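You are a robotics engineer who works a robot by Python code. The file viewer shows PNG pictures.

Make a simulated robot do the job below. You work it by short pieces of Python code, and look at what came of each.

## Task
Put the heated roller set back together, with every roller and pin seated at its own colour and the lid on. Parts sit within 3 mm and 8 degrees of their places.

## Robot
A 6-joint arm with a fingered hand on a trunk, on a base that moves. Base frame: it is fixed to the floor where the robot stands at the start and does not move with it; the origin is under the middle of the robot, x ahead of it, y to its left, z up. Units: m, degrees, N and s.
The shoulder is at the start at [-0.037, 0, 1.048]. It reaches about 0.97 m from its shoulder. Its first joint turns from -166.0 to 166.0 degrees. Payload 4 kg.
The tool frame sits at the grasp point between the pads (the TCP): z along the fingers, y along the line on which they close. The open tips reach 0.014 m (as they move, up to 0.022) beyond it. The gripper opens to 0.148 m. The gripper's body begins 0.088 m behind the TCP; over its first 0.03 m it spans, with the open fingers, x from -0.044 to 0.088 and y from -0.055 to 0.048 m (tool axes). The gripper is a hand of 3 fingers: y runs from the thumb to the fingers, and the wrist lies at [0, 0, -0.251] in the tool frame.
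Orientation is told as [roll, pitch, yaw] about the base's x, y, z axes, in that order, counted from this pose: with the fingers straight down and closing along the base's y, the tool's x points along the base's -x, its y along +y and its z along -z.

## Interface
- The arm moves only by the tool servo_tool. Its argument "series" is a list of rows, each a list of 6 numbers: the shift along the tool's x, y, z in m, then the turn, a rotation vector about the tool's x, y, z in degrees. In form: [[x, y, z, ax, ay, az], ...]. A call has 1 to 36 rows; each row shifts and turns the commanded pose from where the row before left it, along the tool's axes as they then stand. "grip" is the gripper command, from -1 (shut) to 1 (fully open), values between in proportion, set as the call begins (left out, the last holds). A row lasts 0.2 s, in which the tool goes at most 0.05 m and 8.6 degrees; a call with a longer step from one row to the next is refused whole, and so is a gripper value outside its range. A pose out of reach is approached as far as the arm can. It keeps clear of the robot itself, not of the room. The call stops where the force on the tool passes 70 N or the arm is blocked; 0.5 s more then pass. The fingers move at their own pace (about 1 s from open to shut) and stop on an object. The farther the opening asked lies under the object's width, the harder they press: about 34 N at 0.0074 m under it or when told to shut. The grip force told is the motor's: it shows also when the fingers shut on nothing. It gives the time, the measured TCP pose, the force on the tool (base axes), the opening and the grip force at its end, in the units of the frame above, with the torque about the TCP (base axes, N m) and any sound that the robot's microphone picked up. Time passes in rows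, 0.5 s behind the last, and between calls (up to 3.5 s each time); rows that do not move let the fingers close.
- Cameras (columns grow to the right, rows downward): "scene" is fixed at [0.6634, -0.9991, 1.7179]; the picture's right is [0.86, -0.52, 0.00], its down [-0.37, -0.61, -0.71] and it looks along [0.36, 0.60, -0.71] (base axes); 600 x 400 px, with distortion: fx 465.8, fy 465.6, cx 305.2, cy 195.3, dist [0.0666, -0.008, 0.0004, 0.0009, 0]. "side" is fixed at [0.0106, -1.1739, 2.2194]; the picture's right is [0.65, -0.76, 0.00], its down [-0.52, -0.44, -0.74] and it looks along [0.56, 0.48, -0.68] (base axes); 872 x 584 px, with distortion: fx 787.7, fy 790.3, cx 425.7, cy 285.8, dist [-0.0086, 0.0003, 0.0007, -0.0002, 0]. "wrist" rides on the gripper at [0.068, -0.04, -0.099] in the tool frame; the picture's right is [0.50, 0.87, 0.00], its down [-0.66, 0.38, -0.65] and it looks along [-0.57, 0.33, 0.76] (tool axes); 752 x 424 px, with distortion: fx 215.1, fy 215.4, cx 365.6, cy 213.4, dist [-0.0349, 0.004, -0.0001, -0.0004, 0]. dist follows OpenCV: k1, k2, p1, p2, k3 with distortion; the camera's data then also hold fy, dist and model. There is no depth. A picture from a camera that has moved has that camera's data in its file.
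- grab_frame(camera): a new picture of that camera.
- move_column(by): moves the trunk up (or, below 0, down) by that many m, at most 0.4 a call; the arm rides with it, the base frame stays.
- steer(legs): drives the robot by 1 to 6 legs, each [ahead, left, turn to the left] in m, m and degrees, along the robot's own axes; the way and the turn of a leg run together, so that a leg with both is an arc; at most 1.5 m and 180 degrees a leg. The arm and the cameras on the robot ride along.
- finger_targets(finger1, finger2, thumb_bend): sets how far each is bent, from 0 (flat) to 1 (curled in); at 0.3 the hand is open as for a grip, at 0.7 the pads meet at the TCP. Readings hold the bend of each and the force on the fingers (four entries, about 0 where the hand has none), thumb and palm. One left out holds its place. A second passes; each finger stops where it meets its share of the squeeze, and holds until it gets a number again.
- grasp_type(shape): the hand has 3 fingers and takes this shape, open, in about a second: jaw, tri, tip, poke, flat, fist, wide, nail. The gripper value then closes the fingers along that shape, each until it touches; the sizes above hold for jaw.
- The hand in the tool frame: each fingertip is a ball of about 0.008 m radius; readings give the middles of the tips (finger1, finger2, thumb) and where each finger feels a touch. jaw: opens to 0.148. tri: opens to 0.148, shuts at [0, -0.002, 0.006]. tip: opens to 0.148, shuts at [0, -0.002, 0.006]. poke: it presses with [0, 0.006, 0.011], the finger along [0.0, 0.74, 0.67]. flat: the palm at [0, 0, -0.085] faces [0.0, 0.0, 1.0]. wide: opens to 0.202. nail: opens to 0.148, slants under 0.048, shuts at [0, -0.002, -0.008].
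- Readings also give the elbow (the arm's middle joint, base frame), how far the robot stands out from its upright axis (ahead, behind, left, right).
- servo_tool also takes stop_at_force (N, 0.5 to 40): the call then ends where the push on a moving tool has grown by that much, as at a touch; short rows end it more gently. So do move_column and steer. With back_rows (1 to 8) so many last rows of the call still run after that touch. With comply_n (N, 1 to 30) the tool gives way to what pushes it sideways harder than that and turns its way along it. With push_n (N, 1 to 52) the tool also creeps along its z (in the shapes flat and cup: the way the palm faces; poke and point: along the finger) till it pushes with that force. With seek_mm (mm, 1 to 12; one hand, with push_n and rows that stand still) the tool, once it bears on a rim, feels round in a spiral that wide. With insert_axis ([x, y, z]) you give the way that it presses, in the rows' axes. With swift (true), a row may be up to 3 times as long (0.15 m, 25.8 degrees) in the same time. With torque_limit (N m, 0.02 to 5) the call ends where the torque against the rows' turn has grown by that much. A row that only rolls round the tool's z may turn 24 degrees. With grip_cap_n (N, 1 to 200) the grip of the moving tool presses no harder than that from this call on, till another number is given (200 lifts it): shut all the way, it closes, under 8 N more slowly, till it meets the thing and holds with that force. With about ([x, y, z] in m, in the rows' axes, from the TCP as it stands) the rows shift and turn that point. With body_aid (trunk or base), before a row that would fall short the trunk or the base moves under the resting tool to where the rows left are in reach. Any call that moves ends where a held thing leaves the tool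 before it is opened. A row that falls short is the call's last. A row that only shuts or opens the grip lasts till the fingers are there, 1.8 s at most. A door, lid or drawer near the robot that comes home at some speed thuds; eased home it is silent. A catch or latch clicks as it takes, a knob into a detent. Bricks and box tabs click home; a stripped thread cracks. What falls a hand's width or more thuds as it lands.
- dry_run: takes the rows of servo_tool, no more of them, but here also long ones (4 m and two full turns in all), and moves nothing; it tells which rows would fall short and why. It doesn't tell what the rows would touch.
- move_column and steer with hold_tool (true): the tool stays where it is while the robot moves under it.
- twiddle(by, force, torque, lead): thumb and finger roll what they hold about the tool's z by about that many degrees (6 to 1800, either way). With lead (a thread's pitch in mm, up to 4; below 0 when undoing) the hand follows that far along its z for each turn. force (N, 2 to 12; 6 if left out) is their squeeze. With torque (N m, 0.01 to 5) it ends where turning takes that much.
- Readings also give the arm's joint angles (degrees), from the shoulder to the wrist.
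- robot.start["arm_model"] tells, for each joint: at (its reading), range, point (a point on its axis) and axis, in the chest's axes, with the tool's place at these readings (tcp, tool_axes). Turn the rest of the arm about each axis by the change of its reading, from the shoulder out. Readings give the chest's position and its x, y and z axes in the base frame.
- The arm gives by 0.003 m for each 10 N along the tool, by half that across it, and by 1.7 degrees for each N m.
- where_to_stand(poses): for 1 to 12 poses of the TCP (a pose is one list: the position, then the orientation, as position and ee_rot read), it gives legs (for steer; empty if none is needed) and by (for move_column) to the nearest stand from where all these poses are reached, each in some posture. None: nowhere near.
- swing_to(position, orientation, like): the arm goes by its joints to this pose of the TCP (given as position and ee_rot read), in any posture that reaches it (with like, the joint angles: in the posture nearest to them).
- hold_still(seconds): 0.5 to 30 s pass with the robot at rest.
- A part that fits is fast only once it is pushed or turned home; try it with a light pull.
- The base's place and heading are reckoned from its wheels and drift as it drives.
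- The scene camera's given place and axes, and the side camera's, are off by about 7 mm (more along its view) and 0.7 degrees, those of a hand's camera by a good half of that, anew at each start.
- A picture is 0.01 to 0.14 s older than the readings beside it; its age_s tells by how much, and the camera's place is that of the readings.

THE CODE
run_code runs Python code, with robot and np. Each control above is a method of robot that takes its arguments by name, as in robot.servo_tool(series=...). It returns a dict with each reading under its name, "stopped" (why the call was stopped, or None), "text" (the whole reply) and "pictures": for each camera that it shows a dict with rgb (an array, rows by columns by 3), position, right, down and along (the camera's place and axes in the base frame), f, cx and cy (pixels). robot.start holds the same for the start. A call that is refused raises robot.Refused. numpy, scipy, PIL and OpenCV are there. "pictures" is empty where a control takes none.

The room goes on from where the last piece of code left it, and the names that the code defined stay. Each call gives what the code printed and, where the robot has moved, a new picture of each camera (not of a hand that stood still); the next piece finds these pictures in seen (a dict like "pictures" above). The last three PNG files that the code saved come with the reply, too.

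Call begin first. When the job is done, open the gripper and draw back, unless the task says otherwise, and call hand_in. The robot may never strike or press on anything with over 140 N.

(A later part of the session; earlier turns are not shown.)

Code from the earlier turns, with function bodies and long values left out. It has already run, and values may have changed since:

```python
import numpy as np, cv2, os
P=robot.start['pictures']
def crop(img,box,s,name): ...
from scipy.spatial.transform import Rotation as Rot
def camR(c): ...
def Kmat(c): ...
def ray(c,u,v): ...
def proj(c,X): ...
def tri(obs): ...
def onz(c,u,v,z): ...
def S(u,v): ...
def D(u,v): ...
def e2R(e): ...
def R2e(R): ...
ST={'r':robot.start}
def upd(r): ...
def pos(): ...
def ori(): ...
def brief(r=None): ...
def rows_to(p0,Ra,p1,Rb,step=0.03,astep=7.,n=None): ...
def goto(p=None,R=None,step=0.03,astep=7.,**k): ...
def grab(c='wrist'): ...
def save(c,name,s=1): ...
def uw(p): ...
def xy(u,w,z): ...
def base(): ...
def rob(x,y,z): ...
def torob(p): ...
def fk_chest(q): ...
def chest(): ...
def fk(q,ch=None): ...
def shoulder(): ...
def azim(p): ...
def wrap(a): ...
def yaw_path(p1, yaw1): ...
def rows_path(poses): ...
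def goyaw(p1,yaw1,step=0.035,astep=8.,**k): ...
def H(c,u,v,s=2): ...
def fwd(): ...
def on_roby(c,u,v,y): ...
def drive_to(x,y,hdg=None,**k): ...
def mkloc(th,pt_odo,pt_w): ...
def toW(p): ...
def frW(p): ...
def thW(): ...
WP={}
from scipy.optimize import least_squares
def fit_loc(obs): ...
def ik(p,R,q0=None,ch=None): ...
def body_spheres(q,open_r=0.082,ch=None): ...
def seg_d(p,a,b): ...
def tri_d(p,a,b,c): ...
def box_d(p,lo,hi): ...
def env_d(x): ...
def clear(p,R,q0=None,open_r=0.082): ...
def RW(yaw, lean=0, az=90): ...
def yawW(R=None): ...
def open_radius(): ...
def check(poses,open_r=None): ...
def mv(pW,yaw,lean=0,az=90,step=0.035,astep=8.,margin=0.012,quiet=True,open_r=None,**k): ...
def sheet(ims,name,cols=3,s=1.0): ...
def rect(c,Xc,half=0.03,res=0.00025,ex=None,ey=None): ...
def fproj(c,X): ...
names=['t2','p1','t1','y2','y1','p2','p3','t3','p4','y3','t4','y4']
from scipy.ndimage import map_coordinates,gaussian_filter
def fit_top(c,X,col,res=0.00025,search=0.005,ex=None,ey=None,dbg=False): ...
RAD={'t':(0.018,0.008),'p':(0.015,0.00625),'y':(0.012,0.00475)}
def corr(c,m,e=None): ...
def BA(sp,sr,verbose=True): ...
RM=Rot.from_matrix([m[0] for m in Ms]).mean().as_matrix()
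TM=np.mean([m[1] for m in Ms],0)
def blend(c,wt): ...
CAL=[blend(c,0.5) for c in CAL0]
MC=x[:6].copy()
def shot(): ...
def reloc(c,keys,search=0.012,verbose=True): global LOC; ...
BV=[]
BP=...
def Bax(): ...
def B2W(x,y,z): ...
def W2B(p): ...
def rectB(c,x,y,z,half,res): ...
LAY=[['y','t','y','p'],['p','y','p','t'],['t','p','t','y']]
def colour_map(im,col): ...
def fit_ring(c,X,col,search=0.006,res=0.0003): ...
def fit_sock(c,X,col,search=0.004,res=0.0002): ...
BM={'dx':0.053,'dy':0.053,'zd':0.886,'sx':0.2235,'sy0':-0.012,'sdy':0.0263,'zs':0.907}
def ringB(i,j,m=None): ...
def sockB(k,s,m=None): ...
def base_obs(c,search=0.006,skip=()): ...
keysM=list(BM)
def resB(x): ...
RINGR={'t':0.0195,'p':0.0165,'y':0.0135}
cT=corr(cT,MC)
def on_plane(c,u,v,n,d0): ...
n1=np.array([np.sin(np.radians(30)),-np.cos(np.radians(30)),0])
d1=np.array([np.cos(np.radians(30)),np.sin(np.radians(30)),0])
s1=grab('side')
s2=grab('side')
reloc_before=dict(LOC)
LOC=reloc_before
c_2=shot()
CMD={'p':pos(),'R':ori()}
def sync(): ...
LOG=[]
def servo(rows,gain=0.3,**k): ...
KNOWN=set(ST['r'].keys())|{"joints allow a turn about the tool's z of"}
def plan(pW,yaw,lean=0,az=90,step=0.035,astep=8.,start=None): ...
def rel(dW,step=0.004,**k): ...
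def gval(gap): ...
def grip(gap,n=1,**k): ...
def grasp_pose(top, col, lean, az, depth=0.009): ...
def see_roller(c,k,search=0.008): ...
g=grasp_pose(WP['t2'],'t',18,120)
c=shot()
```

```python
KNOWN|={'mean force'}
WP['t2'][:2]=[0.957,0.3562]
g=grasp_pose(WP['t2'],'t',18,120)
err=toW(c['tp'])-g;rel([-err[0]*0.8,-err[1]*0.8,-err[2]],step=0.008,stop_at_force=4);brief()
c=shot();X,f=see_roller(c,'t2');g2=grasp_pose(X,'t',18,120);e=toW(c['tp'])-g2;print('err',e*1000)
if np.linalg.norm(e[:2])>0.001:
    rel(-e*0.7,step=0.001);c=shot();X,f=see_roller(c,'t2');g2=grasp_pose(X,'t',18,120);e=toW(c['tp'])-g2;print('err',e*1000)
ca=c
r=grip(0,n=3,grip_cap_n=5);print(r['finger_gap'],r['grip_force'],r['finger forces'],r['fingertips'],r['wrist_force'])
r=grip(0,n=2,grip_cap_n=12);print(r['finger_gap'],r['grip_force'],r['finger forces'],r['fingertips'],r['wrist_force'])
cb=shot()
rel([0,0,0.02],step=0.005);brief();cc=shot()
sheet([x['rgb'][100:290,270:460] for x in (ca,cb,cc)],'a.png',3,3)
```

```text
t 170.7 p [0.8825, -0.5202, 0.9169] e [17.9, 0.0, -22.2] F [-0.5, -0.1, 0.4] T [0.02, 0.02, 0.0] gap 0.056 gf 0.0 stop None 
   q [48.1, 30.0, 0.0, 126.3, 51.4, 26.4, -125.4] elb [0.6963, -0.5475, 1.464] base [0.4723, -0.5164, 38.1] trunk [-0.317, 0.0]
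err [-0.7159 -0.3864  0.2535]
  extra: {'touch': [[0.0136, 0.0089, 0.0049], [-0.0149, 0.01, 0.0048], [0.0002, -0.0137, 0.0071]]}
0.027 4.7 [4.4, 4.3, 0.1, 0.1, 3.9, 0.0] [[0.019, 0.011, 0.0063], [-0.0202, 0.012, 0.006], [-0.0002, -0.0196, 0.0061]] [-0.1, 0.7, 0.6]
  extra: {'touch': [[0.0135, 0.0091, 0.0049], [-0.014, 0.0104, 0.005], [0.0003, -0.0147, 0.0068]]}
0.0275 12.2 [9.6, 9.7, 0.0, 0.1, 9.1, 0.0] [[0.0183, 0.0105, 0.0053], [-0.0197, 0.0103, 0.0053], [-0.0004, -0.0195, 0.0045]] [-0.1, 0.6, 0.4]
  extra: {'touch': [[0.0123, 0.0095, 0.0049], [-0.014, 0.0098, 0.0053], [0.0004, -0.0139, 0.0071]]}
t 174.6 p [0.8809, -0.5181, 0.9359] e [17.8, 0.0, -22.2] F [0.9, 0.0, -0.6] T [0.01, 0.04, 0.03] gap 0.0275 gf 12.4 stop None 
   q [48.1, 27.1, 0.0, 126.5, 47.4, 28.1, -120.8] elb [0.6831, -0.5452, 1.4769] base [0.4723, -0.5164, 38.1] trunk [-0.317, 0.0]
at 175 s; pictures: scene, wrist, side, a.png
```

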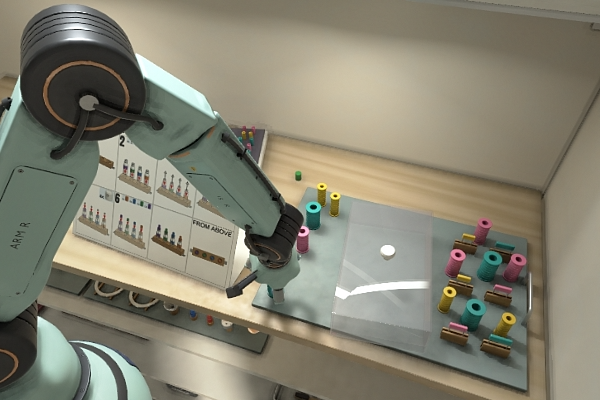

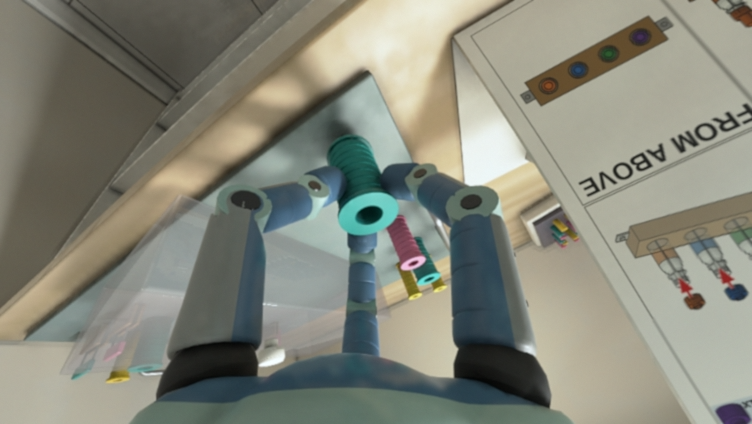

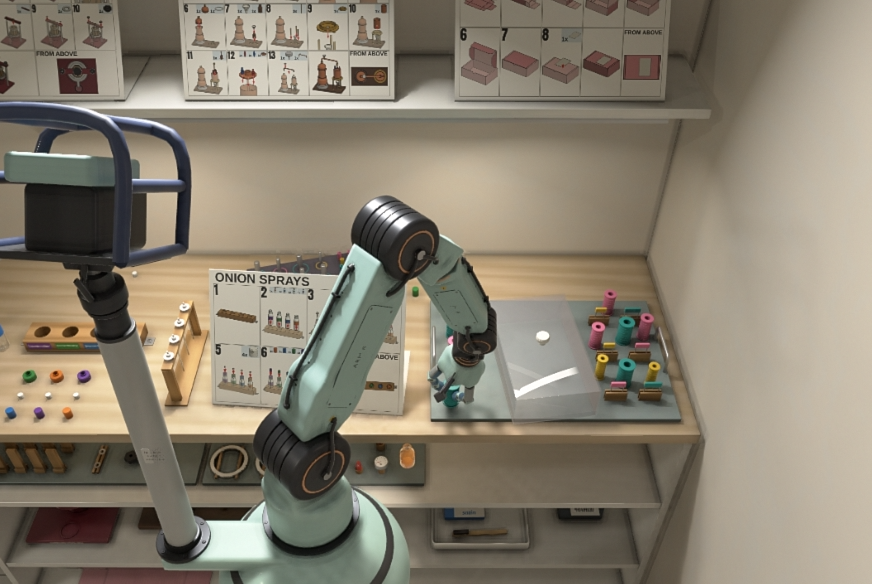

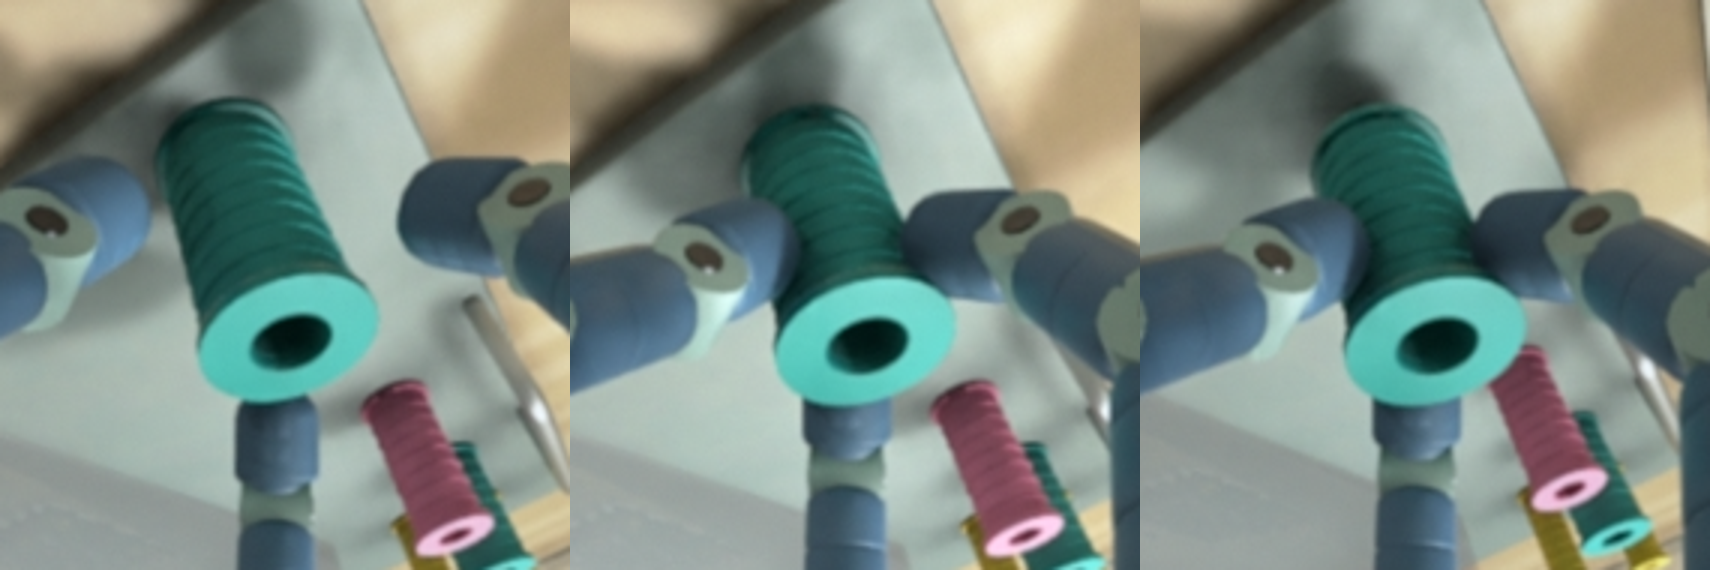

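```python
KNOWN|={'touch'}
def chroma(im,col):
    im=im.astype(np.float32);R_,G_,B_=im[...,0],im[...,1],im[...,2]
    return {'t':G_-R_,'p':R_-G_*0.75-B_*0.0-0.25*G_,'y':(R_+G_)/2-B_}[col]
def basis(a):
    a=a/np.linalg.norm(a);e1=np.cross(a,[0.3,0.9,0.1]);e1/=np.linalg.norm(e1);return e1,np.cross(a,e1)
HR=0.064
def roller_curves(c,T,a,col,Hh,Rb):
    # T top centre, a axis pointing up
    R_,r_=RAD[col];e1,e2=basis(a);v=c['position']-T;v=v-(v@a)*a;dist=np.linalg.norm(v);v/=dist;s=np.cross(a,v)
    out=[]
    ang=np.linspace(0,2*np.pi,60,endpoint=False)[:,None]
    for nm,rad in(('in',r_),('out',R_)):
        d=np.cos(ang)*v+np.sin(ang)*s;out.append((nm,T+rad*d,d))
    ang=np.radians(np.linspace(-72,72,37))[:,None];d=np.cos(ang)*v+np.sin(ang)*s;out.append(('bot',T-Hh*a+R_*d,d))
    al=np.arccos(min(0.99,Rb/dist));hs=np.linspace(0.012,Hh-0.008,18)[:,None]
    for sg in(-1,1):
        d=np.cos(al)*v+sg*np.sin(al)*s;out.append(('side',T-hs*a+Rb*d,np.tile(d,(18,1))))
    return out
def fit_roller(c,T,a,col,Hh=None,fitH=False,iters=(5,3,2,1.6),vert=False,dbg=None,Rb=None):
    Hh=Hh or HR;T=np.array(T,float);a=np.array(a,float);Rb=Rb or RAD[col][0]-0.0018
    im=c['rgb'].astype(np.float32);ch=chroma(im,col);nch=colour_map(im,col)
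    thr={'t':0.25,'p':0.2,'y':0.5}[col]
    for rng in iters:
        cv=roller_curves(c,T,a,col,Hh,Rb);meas=[]
        for ci,(nm,X,d) in enumerate(cv):
            uv=fproj(c,X);tg=np.gradient(uv,axis=0) if nm in('bot','side') else np.roll(uv,-1,0)-np.roll(uv,1,0)
            n=np.stack([tg[:,1],-tg[:,0]],1);n/=np.linalg.norm(n,axis=1,keepdims=True)
            if nm=='side': sg=np.sign(((fproj(c,X+d*0.001)-uv)*n).sum(1))
            else: sg=np.sign(((uv-fproj(c,T if nm!='bot' else T-Hh*a))*n).sum(1))
            n*=sg[:,None];ts=np.arange(-rng-1.5,rng+1.51,0.125)
            px=uv[:,:1]+n[:,:1]*ts;py=uv[:,1:]+n[:,1:]*ts
            samp=lambda I:map_coordinates(I,[py,px],order=3,mode='nearest',prefilter=False)
            nc=samp(nch)
            if nm in('in','out'): g=np.linalg.norm(np.stack([np.gradient(samp(im[...,i]),axis=1) for i in range(3)],-1),axis=2)
            else: g=-np.gradient(samp(ch),axis=1)
            for i in range(len(uv)):
                gi=g[i].copy();m=12+gi[12:-12].argmax()
                if m in(12,len(ts)-13) or gi[m]<0.45: continue
                if nm in('bot','side') and not(nc[i,m-12]>thr and nc[i,m+12]<nc[i,m-12]*0.6): continue
                if nm=='out' and nc[i,m-12]<0.02: continue
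                w=np.maximum(gi[m-12:m+13]-0.7*gi[m],0);t=(w*ts[m-12:m+13]).sum()/w.sum()
                meas.append((ci,i,uv[i]+n[i]*t,n[i]))
        CI=np.array([m[0] for m in meas]);II=np.array([m[1] for m in meas]);MU=np.array([m[2] for m in meas]);MN=np.array([m[3] for m in meas])
        e1,e2=basis(a);a0=a.copy()
        def unpack(x):
            aa=a0+x[3]*e1+x[4]*e2;return x[:3],aa/np.linalg.norm(aa),x[5],x[6]
        def res(x):
            T_,a_,H_,Rb_=unpack(x);cv=roller_curves(c,T_,a_,col,H_,Rb_);U=[fproj(c,k[1]) for k in cv]
            P_=np.array([U[ci][i] for ci,i in zip(CI,II)])
            return np.r_[((P_-MU)*MN).sum(1)*np.where(CI>=3,0.6,1),(H_-Hh)*(10 if fitH else 1e5),(Rb_-(RAD[col][0]-0.0018))*1500,x[3:5]*(1e4 if vert else 0.5)]
        s=least_squares(res,np.r_[T,0,0,Hh,Rb],x_scale=[1e-3]*3+[1e-2]*2+[1e-3]*2,loss='cauchy',f_scale=0.35)
        T,a,Hn,Rb=unpack(s.x)
        if fitH: Hh=Hn
    inl=np.abs(s.fun[:len(CI)])<0.5
    o={'T':T,'a':a,'H':Hh,'Rb':Rb,'B':T-Hh*a,'n':[int((inl&(CI==k)).sum()) for k in range(5)],'rms':float(np.sqrt((s.fun[:len(CI)][inl]**2).mean()))}
    if dbg is not None:
        S_=6;cu=fproj(c,T-0.025*a)[0].astype(int);x0,y0=max(0,cu[0]-55),max(0,cu[1]-70)
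        I=cv2.resize(c['rgb'][y0:y0+140,x0:x0+110],None,fx=S_,fy=S_,interpolation=cv2.INTER_CUBIC)
        for nm,X,d in roller_curves(c,T,a,col,Hh,Rb):
            for p in fproj(c,X): cv2.circle(I,tuple(((p-[x0,y0]+0.5)*S_).astype(int)),1,(255,0,0),-1)
        for p,ok in zip(MU,inl): cv2.circle(I,tuple(((p-[x0,y0]+0.5)*S_).astype(int)),1,(255,255,255) if ok else (0,0,255),-1)
        dbg.append(I)
    return o
def tilt(a):
    a=LOC['R'].T@a;return np.degrees(a[:2]/a[2])
D_=[]
o=fit_roller(ca,frW(WP['t2']),[0,0,1],'t',fitH=True,vert=True,dbg=D_);print(toW(o['T']),tilt(o['a']),o['H'],o['Rb'],o['n'],o['rms'])
o=fit_roller(ca,frW(WP['t2']),[0,0,1],'t',fitH=True);print(toW(o['T']),tilt(o['a']),o['H'],o['Rb'],o['n'],o['rms'])
for cx in CAL:
    cx=corr(cx,MC);L_=LOC;
    for k in ('t2','p1','t1','y2'):
        X=np.array(WP[k])@LOC_CAL['R'].T+LOC_CAL['t'] if 'LOC_CAL' in globals() else None
o=fit_roller(cb,frW(WP['t2']),[0,0,1],'t',dbg=D_);print(toW(o['T']),tilt(o['a']),o['H'],o['Rb'],o['n'],o['rms'])
o=fit_roller(cc,frW(WP['t2'])+[0,0,0.02],[0,0,1],'t',dbg=D_);print(toW(o['T']),tilt(o['a']),o['H'],o['Rb'],o['n'],o['rms'])
sheet(D_,'a.png',3)
```

```text
[0.9577 0.3575 0.925 ] [ 0. -0.] 0.06018745617312425 0.016187593191801092 [60, 50, 32, 18, 17] 0.16844252463859505
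[0.9578 0.3575 0.925 ] [-0.0165 -0.0695] 0.06036266060470371 0.016201240942683937 [60, 50, 32, 18, 17] 0.1685039600103295
[0.9573 0.3595 0.925 ] [ 0.9331 -3.2623] 0.064 0.016454775700226475 [60, 55, 31, 9, 0] 0.17886298473464188
[0.9545 0.359  0.9434] [ 0.9571 -3.129 ] 0.064 0.01283675605368488 [60, 55, 34, 1, 0] 0.16038641322310945
at 175 s; pictures: a.png
```

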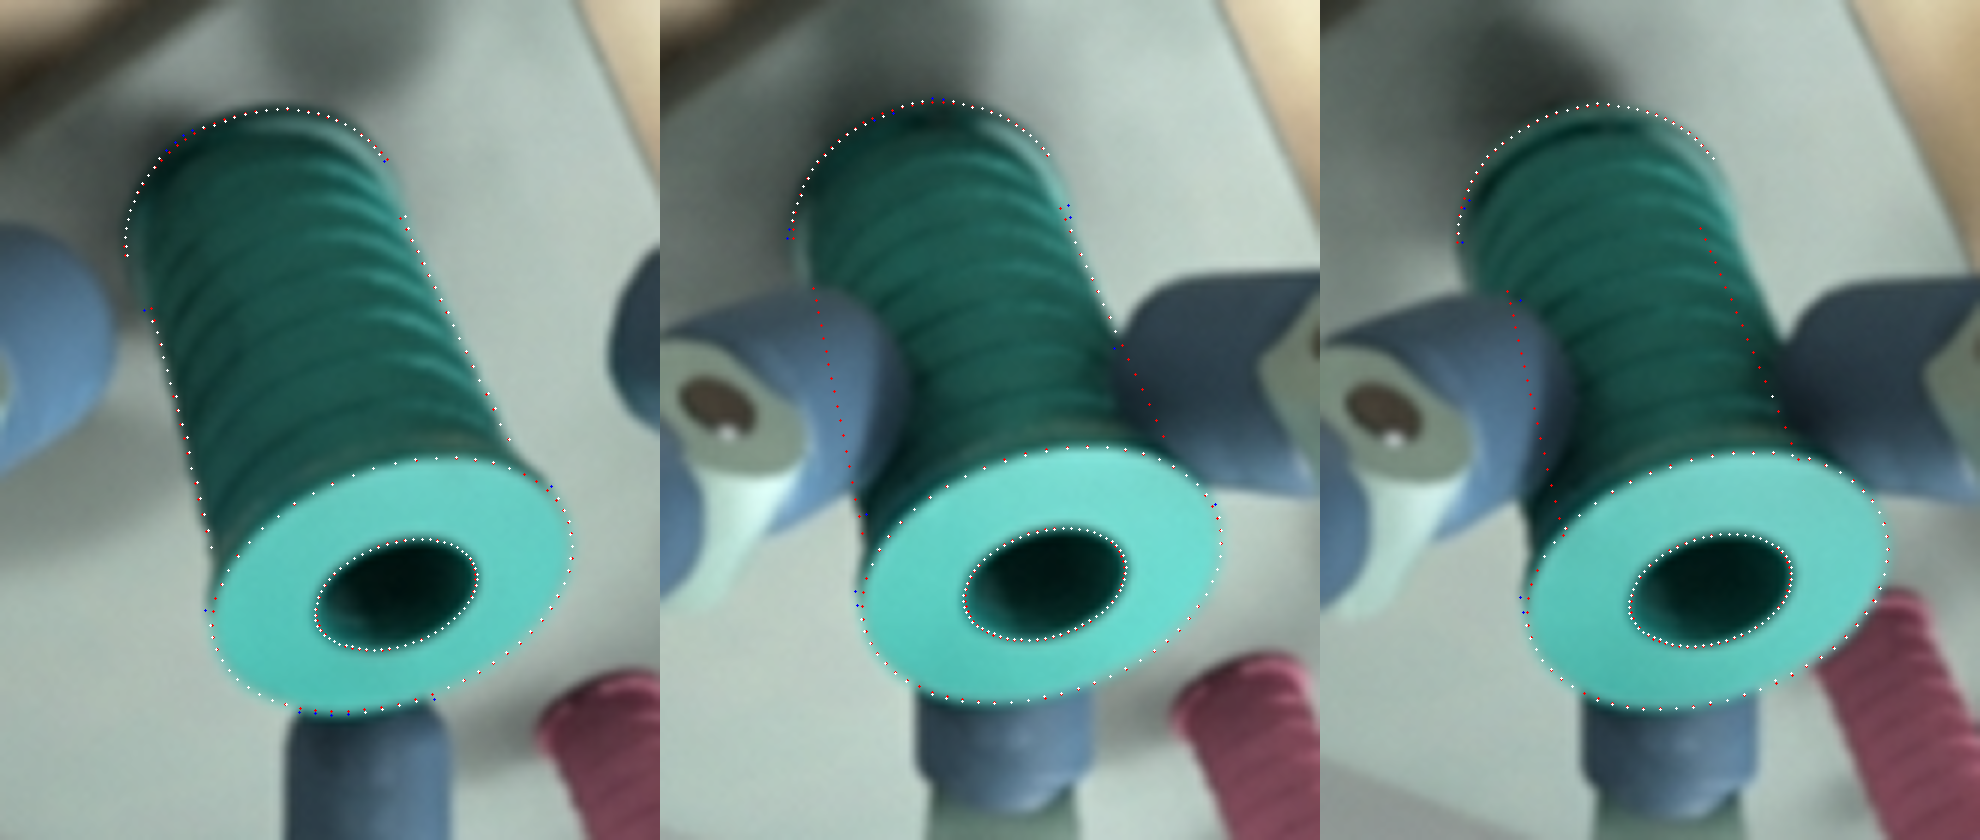

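```python
HR=0.060
import inspect
_src_fix=True
def inhand(c,prev,col,dbg=None,**k):
    T=c['tp']+c['tR']@prev['Tt'];a=c['tR']@prev['at']
    o=fit_roller(c,T,a,col,dbg=dbg,**k)
    o['Tt']=c['tR'].T@(o['T']-c['tp']);o['at']=c['tR'].T@o['a'];o['Bt']=c['tR'].T@(o['B']-c['tp']);o['lean']=float(np.degrees(np.arccos(-o['at'][2])));o['col']=col
    return o
def pr(o): print('top_t',(o['Tt']*1000).round(1),'bot_t',(o['Bt']*1000).round(1),'lean',round(o['lean'],1),'tilt',tilt(o['a']).round(1),'n',o['n'],'rms',round(o['rms'],2))
h={'Tt':ca['tR'].T@(frW(WP['t2'])-ca['tp']),'at':ca['tR'].T@[0,0,1]}
for x in (ca,cb,cc): h=inhand(x,h,'t');pr(h)
upd(robot.hold_still(seconds=10));h=inhand(shot(),h,'t');pr(h)
rel([0.03,0,0.07],step=0.02);h=inhand(shot(),h,'t');pr(h)
upd(robot.hold_still(seconds=10));h=inhand(shot(),h,'t');pr(h);brief()
```

```text
top_t [-0.3  4.3 -6.6] bot_t [ -0.3 -14.1  50.5] lean 17.9 tilt [0. 0.] n [60, 49, 32, 18, 17] rms 0.17
top_t [-0.2  5.6 -7.1] bot_t [ -0.2 -10.3  50.7] lean 15.4 tilt [ 1.2 -2.1] n [60, 55, 30, 10, 0] rms 0.16
top_t [ 0.3  5.3 -7.8] bot_t [  0.4 -10.9  50. ] lean 15.6 tilt [ 1.2 -1.8] n [60, 50, 28, 10, 0] rms 0.2
top_t [ 0.2  5.7 -7.8] bot_t [  0.4 -10.4  50. ] lean 15.5 tilt [ 1.3 -1.9] n [60, 48, 27, 10, 1] rms 0.2
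top_t [-0.1  5.9 -7.4] bot_t [ -0.4 -10.   50.5] lean 15.4 tilt [ 1.  -2.2] n [60, 60, 30, 10, 0] rms 0.17
top_t [-0.3  5.6 -7.4] bot_t [-0.  -9.5 50.6] lean 14.5 tilt [ 1.9 -2.7] n [60, 59, 29, 10, 0] rms 0.17
t 195.8 p [0.8997, -0.5435, 1.0053] e [17.8, 0.0, -22.2] F [-0.5, -0.2, -0.9] T [0.01, 0.04, 0.01] gap 0.0272 gf 12.1 stop None 
   q [51.6, 20.3, 0.0, 120.8, 34.3, 38.8, -108.7] elb [0.6418, -0.5482, 1.5007] base [0.4723, -0.5164, 38.1] trunk [-0.317, 0.0]
at 196 s; pictures: scene, wrist, side
```

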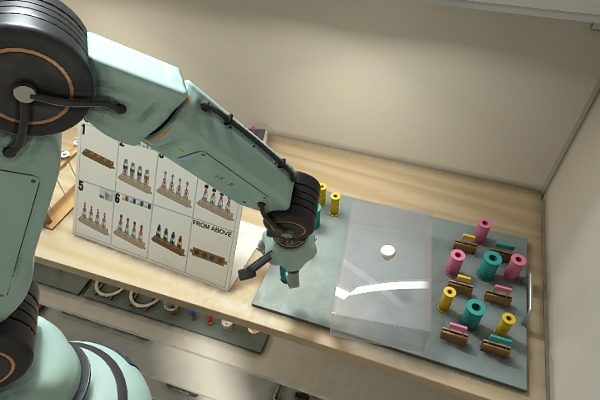

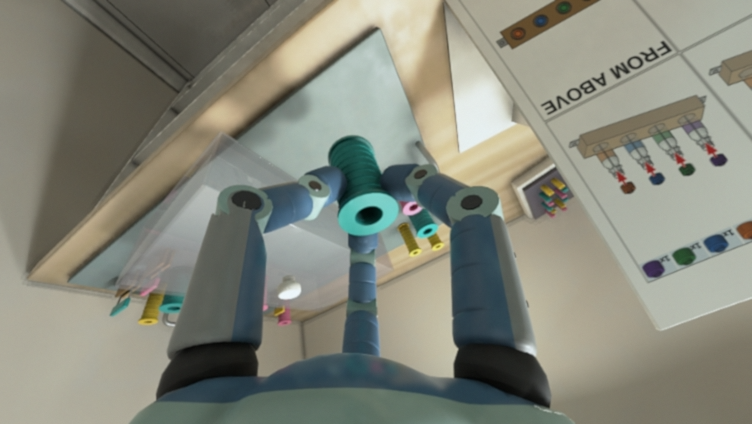

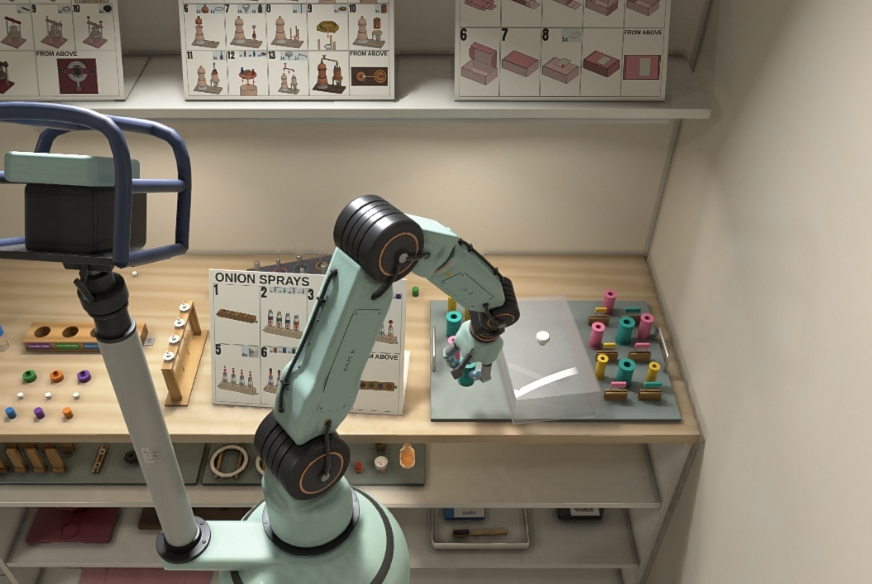

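```python
BO=[base_obs(c) for c in BV];print([(sum(x[0]=='r' for x in o),sum(x[0]=='s' for x in o)) for o in BO])
def fit_ring(c,X,col,search=0.006,res=0.0003,nmin=30):
    ex,ey=LOC['R'][:,0],LOC['R'][:,1];R_=RINGR[col];half=R_+search+0.005
    im=rect(c,X,half,res);n=im.shape[0]//2
    if (im.sum(2)==0).mean()>0.4: return None
    m=gaussian_filter(chroma(im,col),1.0)
    yy,xx=np.mgrid[-n:n+1,-n:n+1]*res;rr=np.hypot(xx,yy)
    ridge=np.clip(m-cv2.morphologyEx(m,cv2.MORPH_OPEN,cv2.getStructuringElement(cv2.MORPH_ELLIPSE,(25,25))),0,25)
    k1=(np.abs(rr-R_)<0.0008).astype(np.float32)
    s=cv2.filter2D(ridge,-1,k1/k1.sum(),borderType=cv2.BORDER_CONSTANT);s[rr>search]=-9
    iy,ix=np.unravel_index(s.argmax(),s.shape);cx,cy=float(ix),float(iy)
    ang=np.linspace(0,2*np.pi,72,endpoint=False)
    for it in range(2):
        rs=(R_+np.linspace(-0.004,0.004,41))/res
        pr_=map_coordinates(m,[cy+np.outer(np.sin(ang),rs),cx+np.outer(np.cos(ang),rs)],order=1);E=[]
        for a in range(72):
            p=pr_[a];k=p.argmax();l,r_=p[:3].mean(),p[-3:].mean();bg=max(l,r_)
            if 10<k<30 and p[k]-bg>9 and abs(l-r_)<0.5*(p[k]-bg):
                w=np.maximum(p-(bg+p[k])/2,0);rm=(w*rs).sum()/w.sum();E.append((cx+np.cos(ang[a])*rm,cy+np.sin(ang[a])*rm))
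        if len(E)<nmin: return None
        E=np.array(E);f=lambda x:np.r_[np.hypot(E[:,0]-x[0],E[:,1]-x[1])-x[2],2.0*(x[2]-R_/res)]
        so=least_squares(f,[cx,cy,R_/res],loss='cauchy',f_scale=0.8);cx,cy=so.x[:2]
    Xn=np.array(X)+(cx-n)*res*ex-(cy-n)*res*ey
    return {'X':Xn,'uv':fproj(c,Xn)[0],'R':so.x[2]*res,'inl':int((np.abs(so.fun)<1.5).sum())}
BO=[base_obs(c) for c in BV];print([(sum(x[0]=='r' for x in o),sum(x[0]=='s' for x in o)) for o in BO])
s=least_squares(resB,np.r_[[BM[k] for k in keysM],BP['th'],BP['o'],np.zeros(6*len(BV))],x_scale='jac',loss='soft_l1')
print(dict(zip(keysM,s.x[:7].round(5))),np.degrees(s.x[7]),s.x[8:10],'rms px',0.12*np.sqrt((s.fun[:-6*len(BV)]**2).mean()))
BM.update(dict(zip(keysM,map(float,s.x[:7]))));BP['th']=float(s.x[7]);BP['o']=s.x[8:10].copy()
FILLED={};PINNED=set();ZP=BM['zd']+0.046
def base_feats(c,search=0.006):
    o=[(uv,B2W(*(ringB(a,b) if k=='r' else sockB(a,b))),1.0,(k,a,b)) for k,a,b,uv,f in base_obs(c,search,skip=set(FILLED)|{('s',k) for k in PINNED})]
    for (i,j),X in FILLED.items():
        if X is None: continue
        uv=fproj(c,frW(X))[0]
        if not(10<uv[0]<742 and 10<uv[1]<370): continue
        f=fit_top(c,frW(X),LAY[j][i],search=search)
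        if f and f['inl']>=80 and abs(f['R']-RAD[LAY[j][i]][0])<0.0007: o.append((f['uv'],X,0.5,('top',i,j)))
    return o
def loc_base(c,search=0.006,verbose=True):
    # returns the picture with its pose shifted so that the base model fits
    cc=c
    for it in range(2):
        o=base_feats(cc,search if it==0 else 0.003)
        if len(o)<3: print('base not found',len(o));return None
        U=np.array([x[0] for x in o]);X=frW(np.array([x[1] for x in o]));Wt=np.array([x[2] for x in o])[:,None]
        f=lambda e:np.r_[((fproj(corr(c,np.zeros(6),e),X)-U)*Wt/0.12).ravel(),e[:2]/0.0015,e[2]/0.02,e[3:5]/0.02,e[5]/0.001]
        s=least_squares(f,np.zeros(6),x_scale=1e-3,loss='cauchy',f_scale=1.5);cc=corr(c,np.zeros(6),s.x)
    dR=Rot.from_rotvec(s.x[:3]).as_matrix();cc['tR']=dR@c['tR'];cc['tp']=cc['position']+dR@(c['tp']-c['position'])
    rs=np.linalg.norm(fproj(cc,X)-U,axis=1);cc['nfeat']=int((rs<0.45).sum());cc['dtp']=LOC['R'].T@(cc['tp']-c['tp']);cc['drot']=np.degrees(s.x[:3]);cc['feats']=[(x[3],round(float(r),2)) for x,r in zip(o,rs)]
    if verbose: print(' base fit',cc['nfeat'],'/',len(o),'med px',np.median(rs).round(2),'shift mm',(cc['dtp']*1000).round(1),'rot',cc['drot'].round(2))
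    return cc
def hand_for(h,BW,az,tiltv=(0,0)):
    # tool pose that stands the held roller upright with its bottom centre at BW (W), thumb toward az+180
    R=RW(az-90,h['lean'],az);a=R@h['at'];tg=LOC['R']@np.array([np.radians(tiltv[0]),np.radians(tiltv[1]),1]);tg/=np.linalg.norm(tg)
    rv=np.cross(a,tg);R=Rot.from_rotvec(rv).as_matrix()@R
    return frW(BW)-R@h['Bt'],R
def mvR(p,R,**k):
    y,l=yawW(R);ln=np.degrees(np.linalg.norm(l));az=np.degrees(np.arctan2(l[0],-l[1])) if ln>1e-6 else 90
    return mv(toW(p),y,ln,az,**k)
mv((1.03,0.56,1.02),0,15,90,quiet=False);mv((0.95,0.69,1.02),0,15,90,quiet=False);mv((0.80,0.73,1.015),0,15,90,quiet=False)
tg=B2W(0,2*BM['dy'],ZP+0.02);mvR(*hand_for(h,tg,100),quiet=False);brief()
c=shot();cb_=loc_base(c);print(cb_['feats']);D_=[];h=inhand(cb_,h,'t',dbg=D_);pr(h);print((toW(h['B'])-tg)*1000);save(c,'a.png',2);sheet(D_,'b.png',1)
```

```text
[(3, 10), (9, 12), (8, 7), (12, 5), (11, 0), (7, 12), (6, 12), (3, 12)]
[(8, 10), (11, 12), (8, 7), (12, 5), (11, 0), (12, 12), (6, 12), (3, 12)]
{'dx': np.float64(0.05306), 'dy': np.float64(0.05305), 'zd': np.float64(0.88671), 'sx': np.float64(0.22214), 'sy0': np.float64(-0.01209), 'sdy': np.float64(0.02598), 'zs': np.float64(0.90839)} 14.927358650584999 [0.5025 0.6565] rms px 0.06351175297560313
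clear (0.063, 'cam', 'sign') W [1.0296 0.5597 1.0203] stop None
clear (0.05, 'cam', 'sign') W [0.9508 0.6902 1.019 ] stop None
clear (0.056, 'fore', 'shelf') W [0.7992 0.7303 1.0147] stop None
clear (0.056, 'fore', 'shelf') W [0.4766 0.7557 1.0031] stop None
t 205.4 p [0.9037, 0.106, 1.0031] e [14.3, -0.3, -42.2] F [0.6, -0.1, -0.2] T [0.01, -0.02, 0.01] gap 0.0272 gf 11.9 stop None 
   q [-18.1, 62.8, 0.0, 36.2, -4.1, 63.2, 9.6] elb [0.6694, -0.2273, 1.2839] base [0.4723, -0.5164, 38.1] trunk [-0.317, 0.0]
 base fit 9 / 9 med px 0.04 shift mm [-0.7 -0.8  0.3] rot [ 0.07 -0.02 -0.01]
[(('r', 0, 0), 0.04), (('r', 1, 0), 0.02), (('r', 2, 0), 0.06), (('r', 0, 1), 0.02), (('r', 1, 1), 0.05), (('r', 0, 2), 0.03), (('s', 0, -1), 0.23), (('s', 4, -1), 0.09), (('s', 5, -1), 0.01)]
top_t [-0.6  5.2 -7.3] bot_t [ 0.1 -8.  51.2] lean 12.7 tilt [ 0.6 -1.6] n [58, 51, 32, 9, 3] rms 0.2
[-0.0722  1.1206 -1.5286]
at 205 s; pictures: scene, wrist, side, a.png, b.png
```

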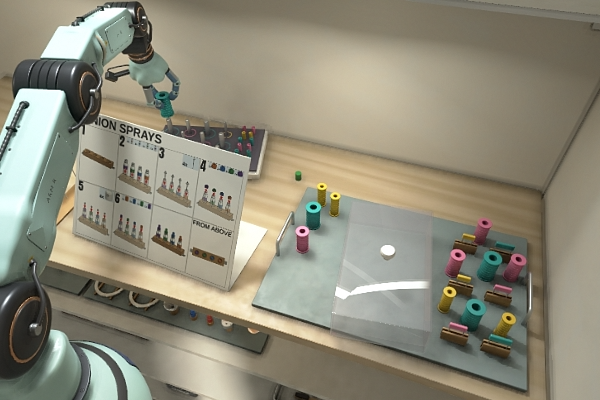

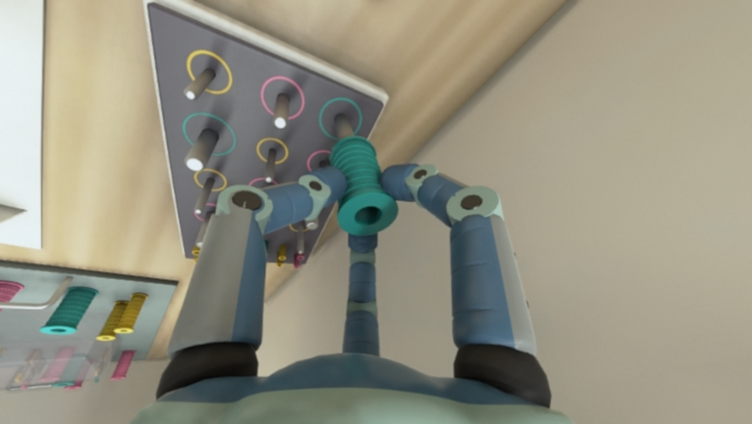

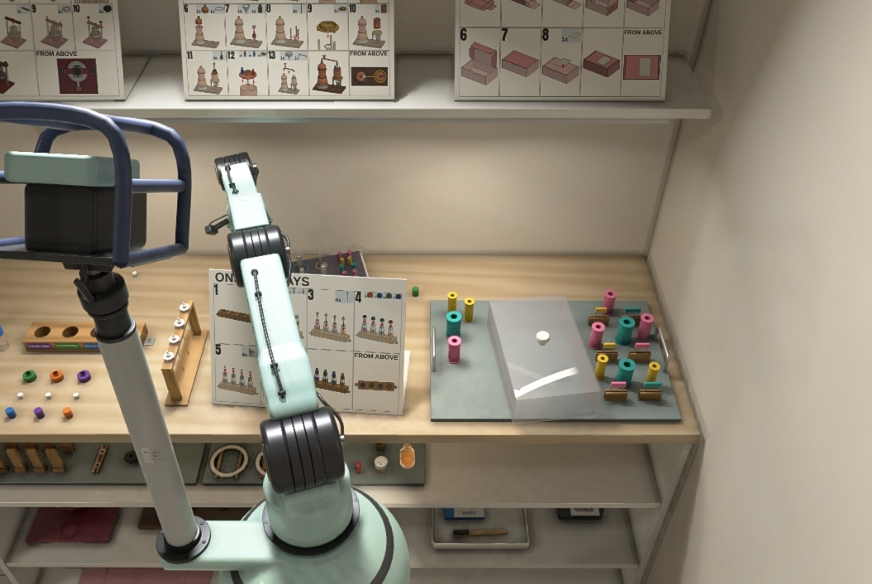

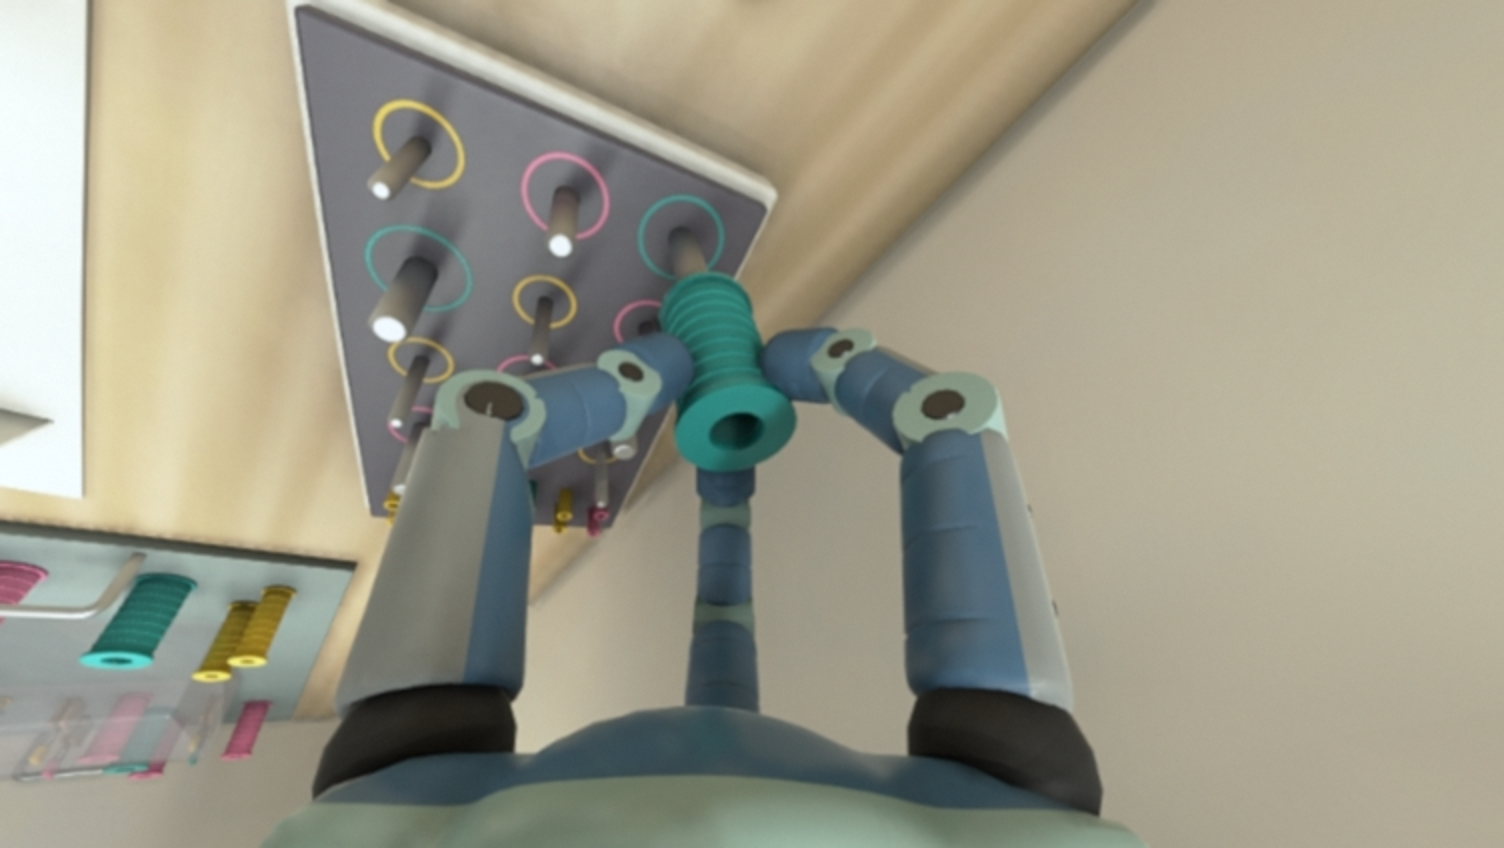

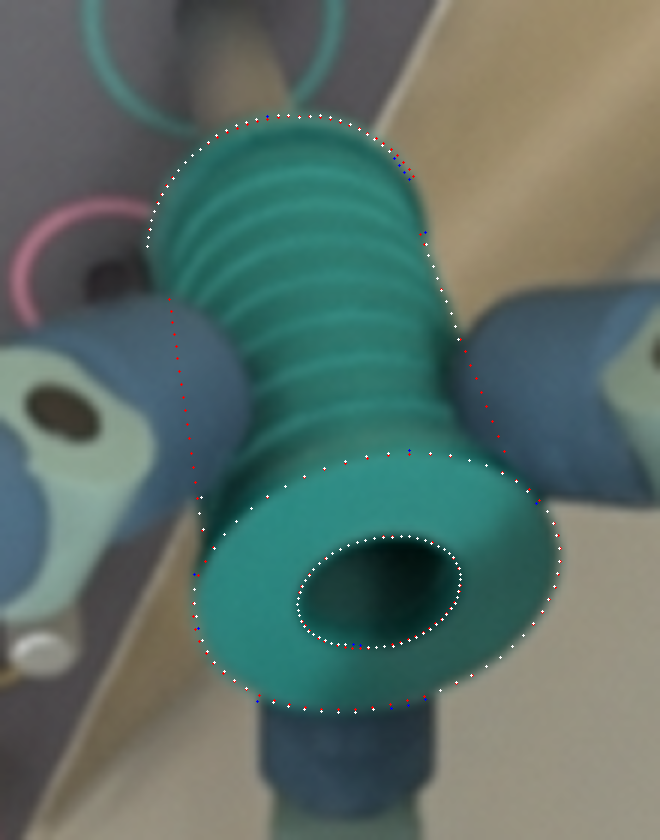

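```python
def delta(dp,dR=np.eye(3),step=0.004,**k):
    return servo(rows_to(CMD['p'],CMD['R'],CMD['p']+dp,dR@CMD['R'],step=step,astep=2.0),**k)
def look_roller(h,dbg=None,verbose=False):
    c=shot();cb=loc_base(c,verbose=verbose)
    if cb is None or cb['nfeat']<3: raise RuntimeError('base fit poor')
    h2=inhand(cb,h,h['col'],dbg=dbg)
    if h2['n'][2]<12 or h2['n'][1]<25 or np.linalg.norm(h2['Bt']-h['Bt'])>0.005: pr(h2);raise RuntimeError('roller fit poor')
    return cb,h2
def align_roller(h,i,j,az,zb,tol=0.0007,nmax=5,minlean=0):
    tg=B2W(i*BM['dx'],j*BM['dy'],zb)
    for it in range(nmax):
        cb,h=look_roller(h);e=toW(h['B'])-tg;tl=tilt(h['a'])
        print(f'  it{it} err',(e*1000).round(1),'tilt',tl.round(1),'lean',round(h['lean'],1),'nf',cb['nfeat'],h['n'],'q4',ST['r']['joint angles'][3])
        tv=-max(0,minlean-h['lean'])*np.array([np.cos(np.radians(az)),np.sin(np.radians(az))])
        if np.linalg.norm(e[:2])<tol and abs(e[2])<0.002 and np.linalg.norm(tl-tv)<1.3: return cb,h,True
        if it==nmax-1: break
        p,R=hand_for(h,tg,az,tv)
        if np.linalg.norm(tl-tv)<0.7: R=cb['tR'];p=frW(tg)-R@h['Bt']
        dp=p-cb['tp']
        if np.linalg.norm(dp)<0.003: dp*=0.75
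        delta(dp,R@cb['tR'].T,stop_at_force=3)
        if ST['r']['stopped']: print('  stopped',ST['r']['stopped']);return cb,h,False
    return cb,h,np.linalg.norm(e[:2])<0.0012
cb_,h,ok=align_roller(h,0,2,100,ZP+0.005,minlean=11.5)
if ok:
    z0=pos()[2];r=rel([0,0,-0.02],step=0.003,stop_at_force=3);brief();print('sank',z0-pos()[2])
    cb_,h=look_roller(h);pr(h);print(W2B(toW(h['B'])));save(cb_,'a.png',2)
```

```text
it0 err [-0.2  1.1 13.5] tilt [ 0.6 -1.7] lean 12.7 nf 9 [56, 49, 32, 9, 3] q4 36.2
  it1 err [-1.7  0.  -0. ] tilt [ 0.1 -0.1] lean 12.7 nf 9 [57, 54, 32, 9, 3] q4 30.3
  it2 err [-0.4  0.5 -0.1] tilt [ 0.1 -0.1] lean 12.7 nf 8 [57, 53, 32, 10, 4] q4 30.5
t 209.2 p [0.9054, 0.1064, 0.9683] e [12.7, -0.6, -42.0] F [-1.2, -0.1, 0.3] T [0.02, 0.07, 0.0] gap 0.0272 gf 12.2 stop None 
   q [-17.9, 67.6, 0.0, 31.6, -3.8, 64.6, 8.9] elb [0.6715, -0.2167, 1.2519] base [0.4722, -0.5164, 38.1] trunk [-0.317, 0.0]
sank 0.019999999999999907
top_t [-0.5  5.3 -7.6] bot_t [ 1.5 -9.1 50.6] lean 14.0 tilt [1.1 1.4] n [60, 52, 29, 9, 3] rms 0.2
[-0.0007  0.1055  0.9171]
at 209 s; pictures: scene, wrist, side, a.png
```

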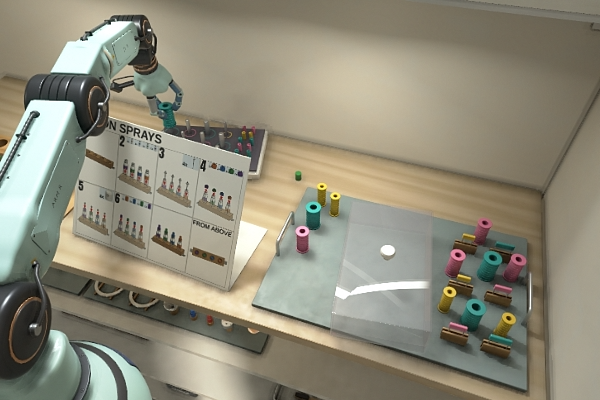

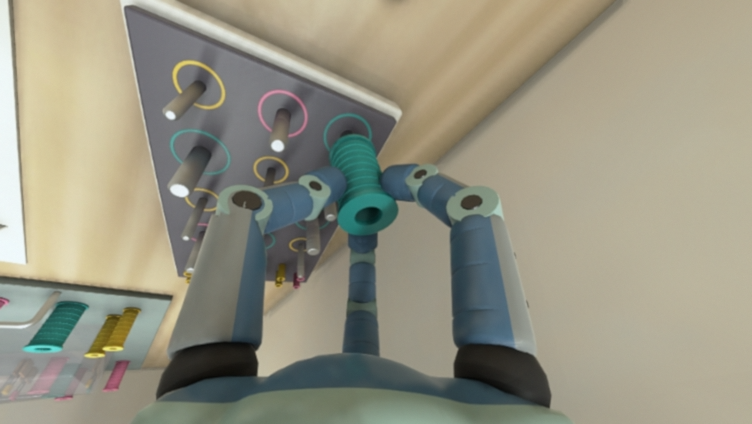

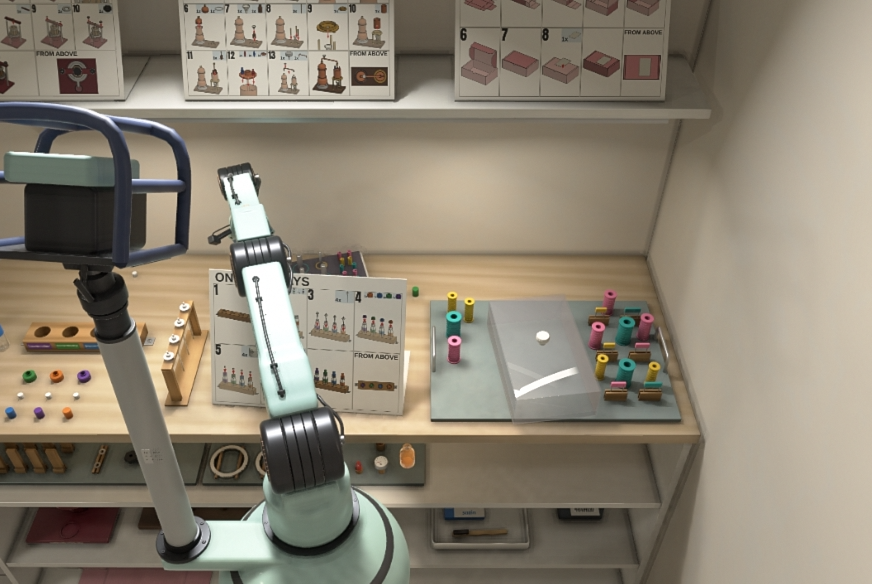

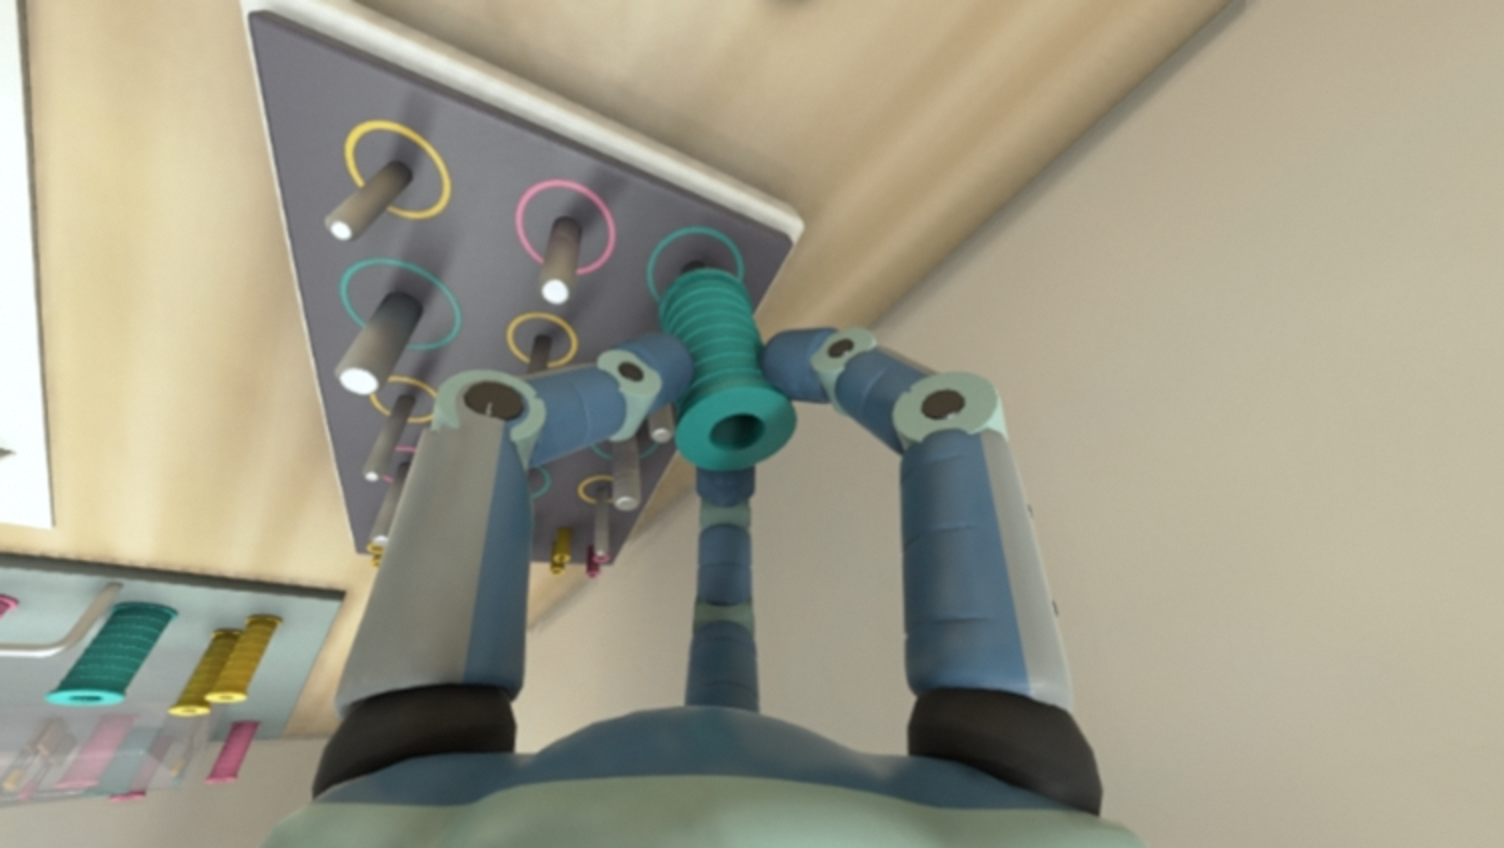

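```python
dz=toW(h['B'])[2]-(BM['zd']+0.006)
r=rel([0,0,-dz],step=0.003,stop_at_force=3);brief()
cb_,h=look_roller(h);pr(h);print(W2B(toW(h['B'])))
r=grip(0.045,n=2);brief()
c1_=shot()
rel([0,0,0.045],step=0.008,stop_at_force=3);brief()
def verify_roller(i,j,c=None,dbg=None):
    c=c or shot();FILLED[(i,j)]=None;cb=loc_base(c);col=LAY[j][i]
    o=fit_roller(cb,frW(B2W(i*BM['dx'],j*BM['dy'],BM['zd']+HR)),[0,0,1],col,dbg=dbg)
    t=W2B(toW(o['T']))-[i*BM['dx'],j*BM['dy'],BM['zd']+HR]
    f=fit_top(cb,frW(B2W(i*BM['dx'],j*BM['dy'],BM['zd']+HR)),col)
    print('seated',(i,j),col,'top off mm',(t*1000).round(1),'tilt',tilt(o['a']).round(1),o['n'],'| planar',f and ((W2B(toW(f['X']))-[i*BM['dx'],j*BM['dy'],BM['zd']+HR])*1000).round(1),f and f['inl'])
    if f and f['inl']>80 and abs(t[2])<0.003: FILLED[(i,j)]=toW(f['X'])
    return cb
D_=[];cb_=verify_roller(0,2,dbg=D_);sheet([c1_['rgb'][60:290,240:500],cb_['rgb'][60:290,240:500]],'a.png',2,3)
```

```text
t 211.4 p [0.9047, 0.1053, 0.9462] e [12.8, -0.6, -42.0] F [-3.1, 0.4, 0.0] T [0.05, 0.05, 0.02] gap 0.027 gf 11.6 stop None 
   q [-17.8, 68.6, 0.0, 33.3, -3.9, 61.8, 9.0] elb [0.6741, -0.219, 1.2463] base [0.4723, -0.5163, 38.1] trunk [-0.317, 0.0]
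top_t [-0.1  5.3 -7.5] bot_t [ 1.2 -8.3 50.9] lean 13.2 tilt [0.6 0.5] n [60, 54, 26, 9, 3] rms 0.18
[-0.0004  0.1057  0.8947]
t 212.6 p [0.9058, 0.1073, 0.9442] e [12.8, -0.7, -42.0] F [0.0, -0.3, -0.4] T [-0.01, -0.04, -0.02] gap 0.0465 gf 0.1 stop None 
   q [-17.9, 69.0, 0.0, 32.7, -4.0, 62.1, 9.1] elb [0.6725, -0.2166, 1.243] base [0.4723, -0.5164, 38.1] trunk [-0.317, 0.0]
t 214.9 p [0.905, 0.1065, 0.9899] e [12.9, -0.7, -42.0] F [-1.1, -0.5, -0.2] T [0.0, -0.01, -0.01] gap 0.0465 gf 0.0 stop None 
   q [-17.9, 66.2, 0.0, 31.0, -3.9, 66.5, 8.9] elb [0.6702, -0.222, 1.2621] base [0.4723, -0.5164, 38.1] trunk [-0.317, 0.0]
 base fit 7 / 7 med px 0.05 shift mm [-1.1 -0.5  0.4] rot [0.01 0.08 0.08]
seated (0, 2) t top off mm [-1.2 -1.   4.5] tilt [2.2 3. ] [60, 42, 25, 11, 12] | planar [1.3 0.8 0. ] 117
at 215 s; pictures: scene, wrist, side, a.png
```

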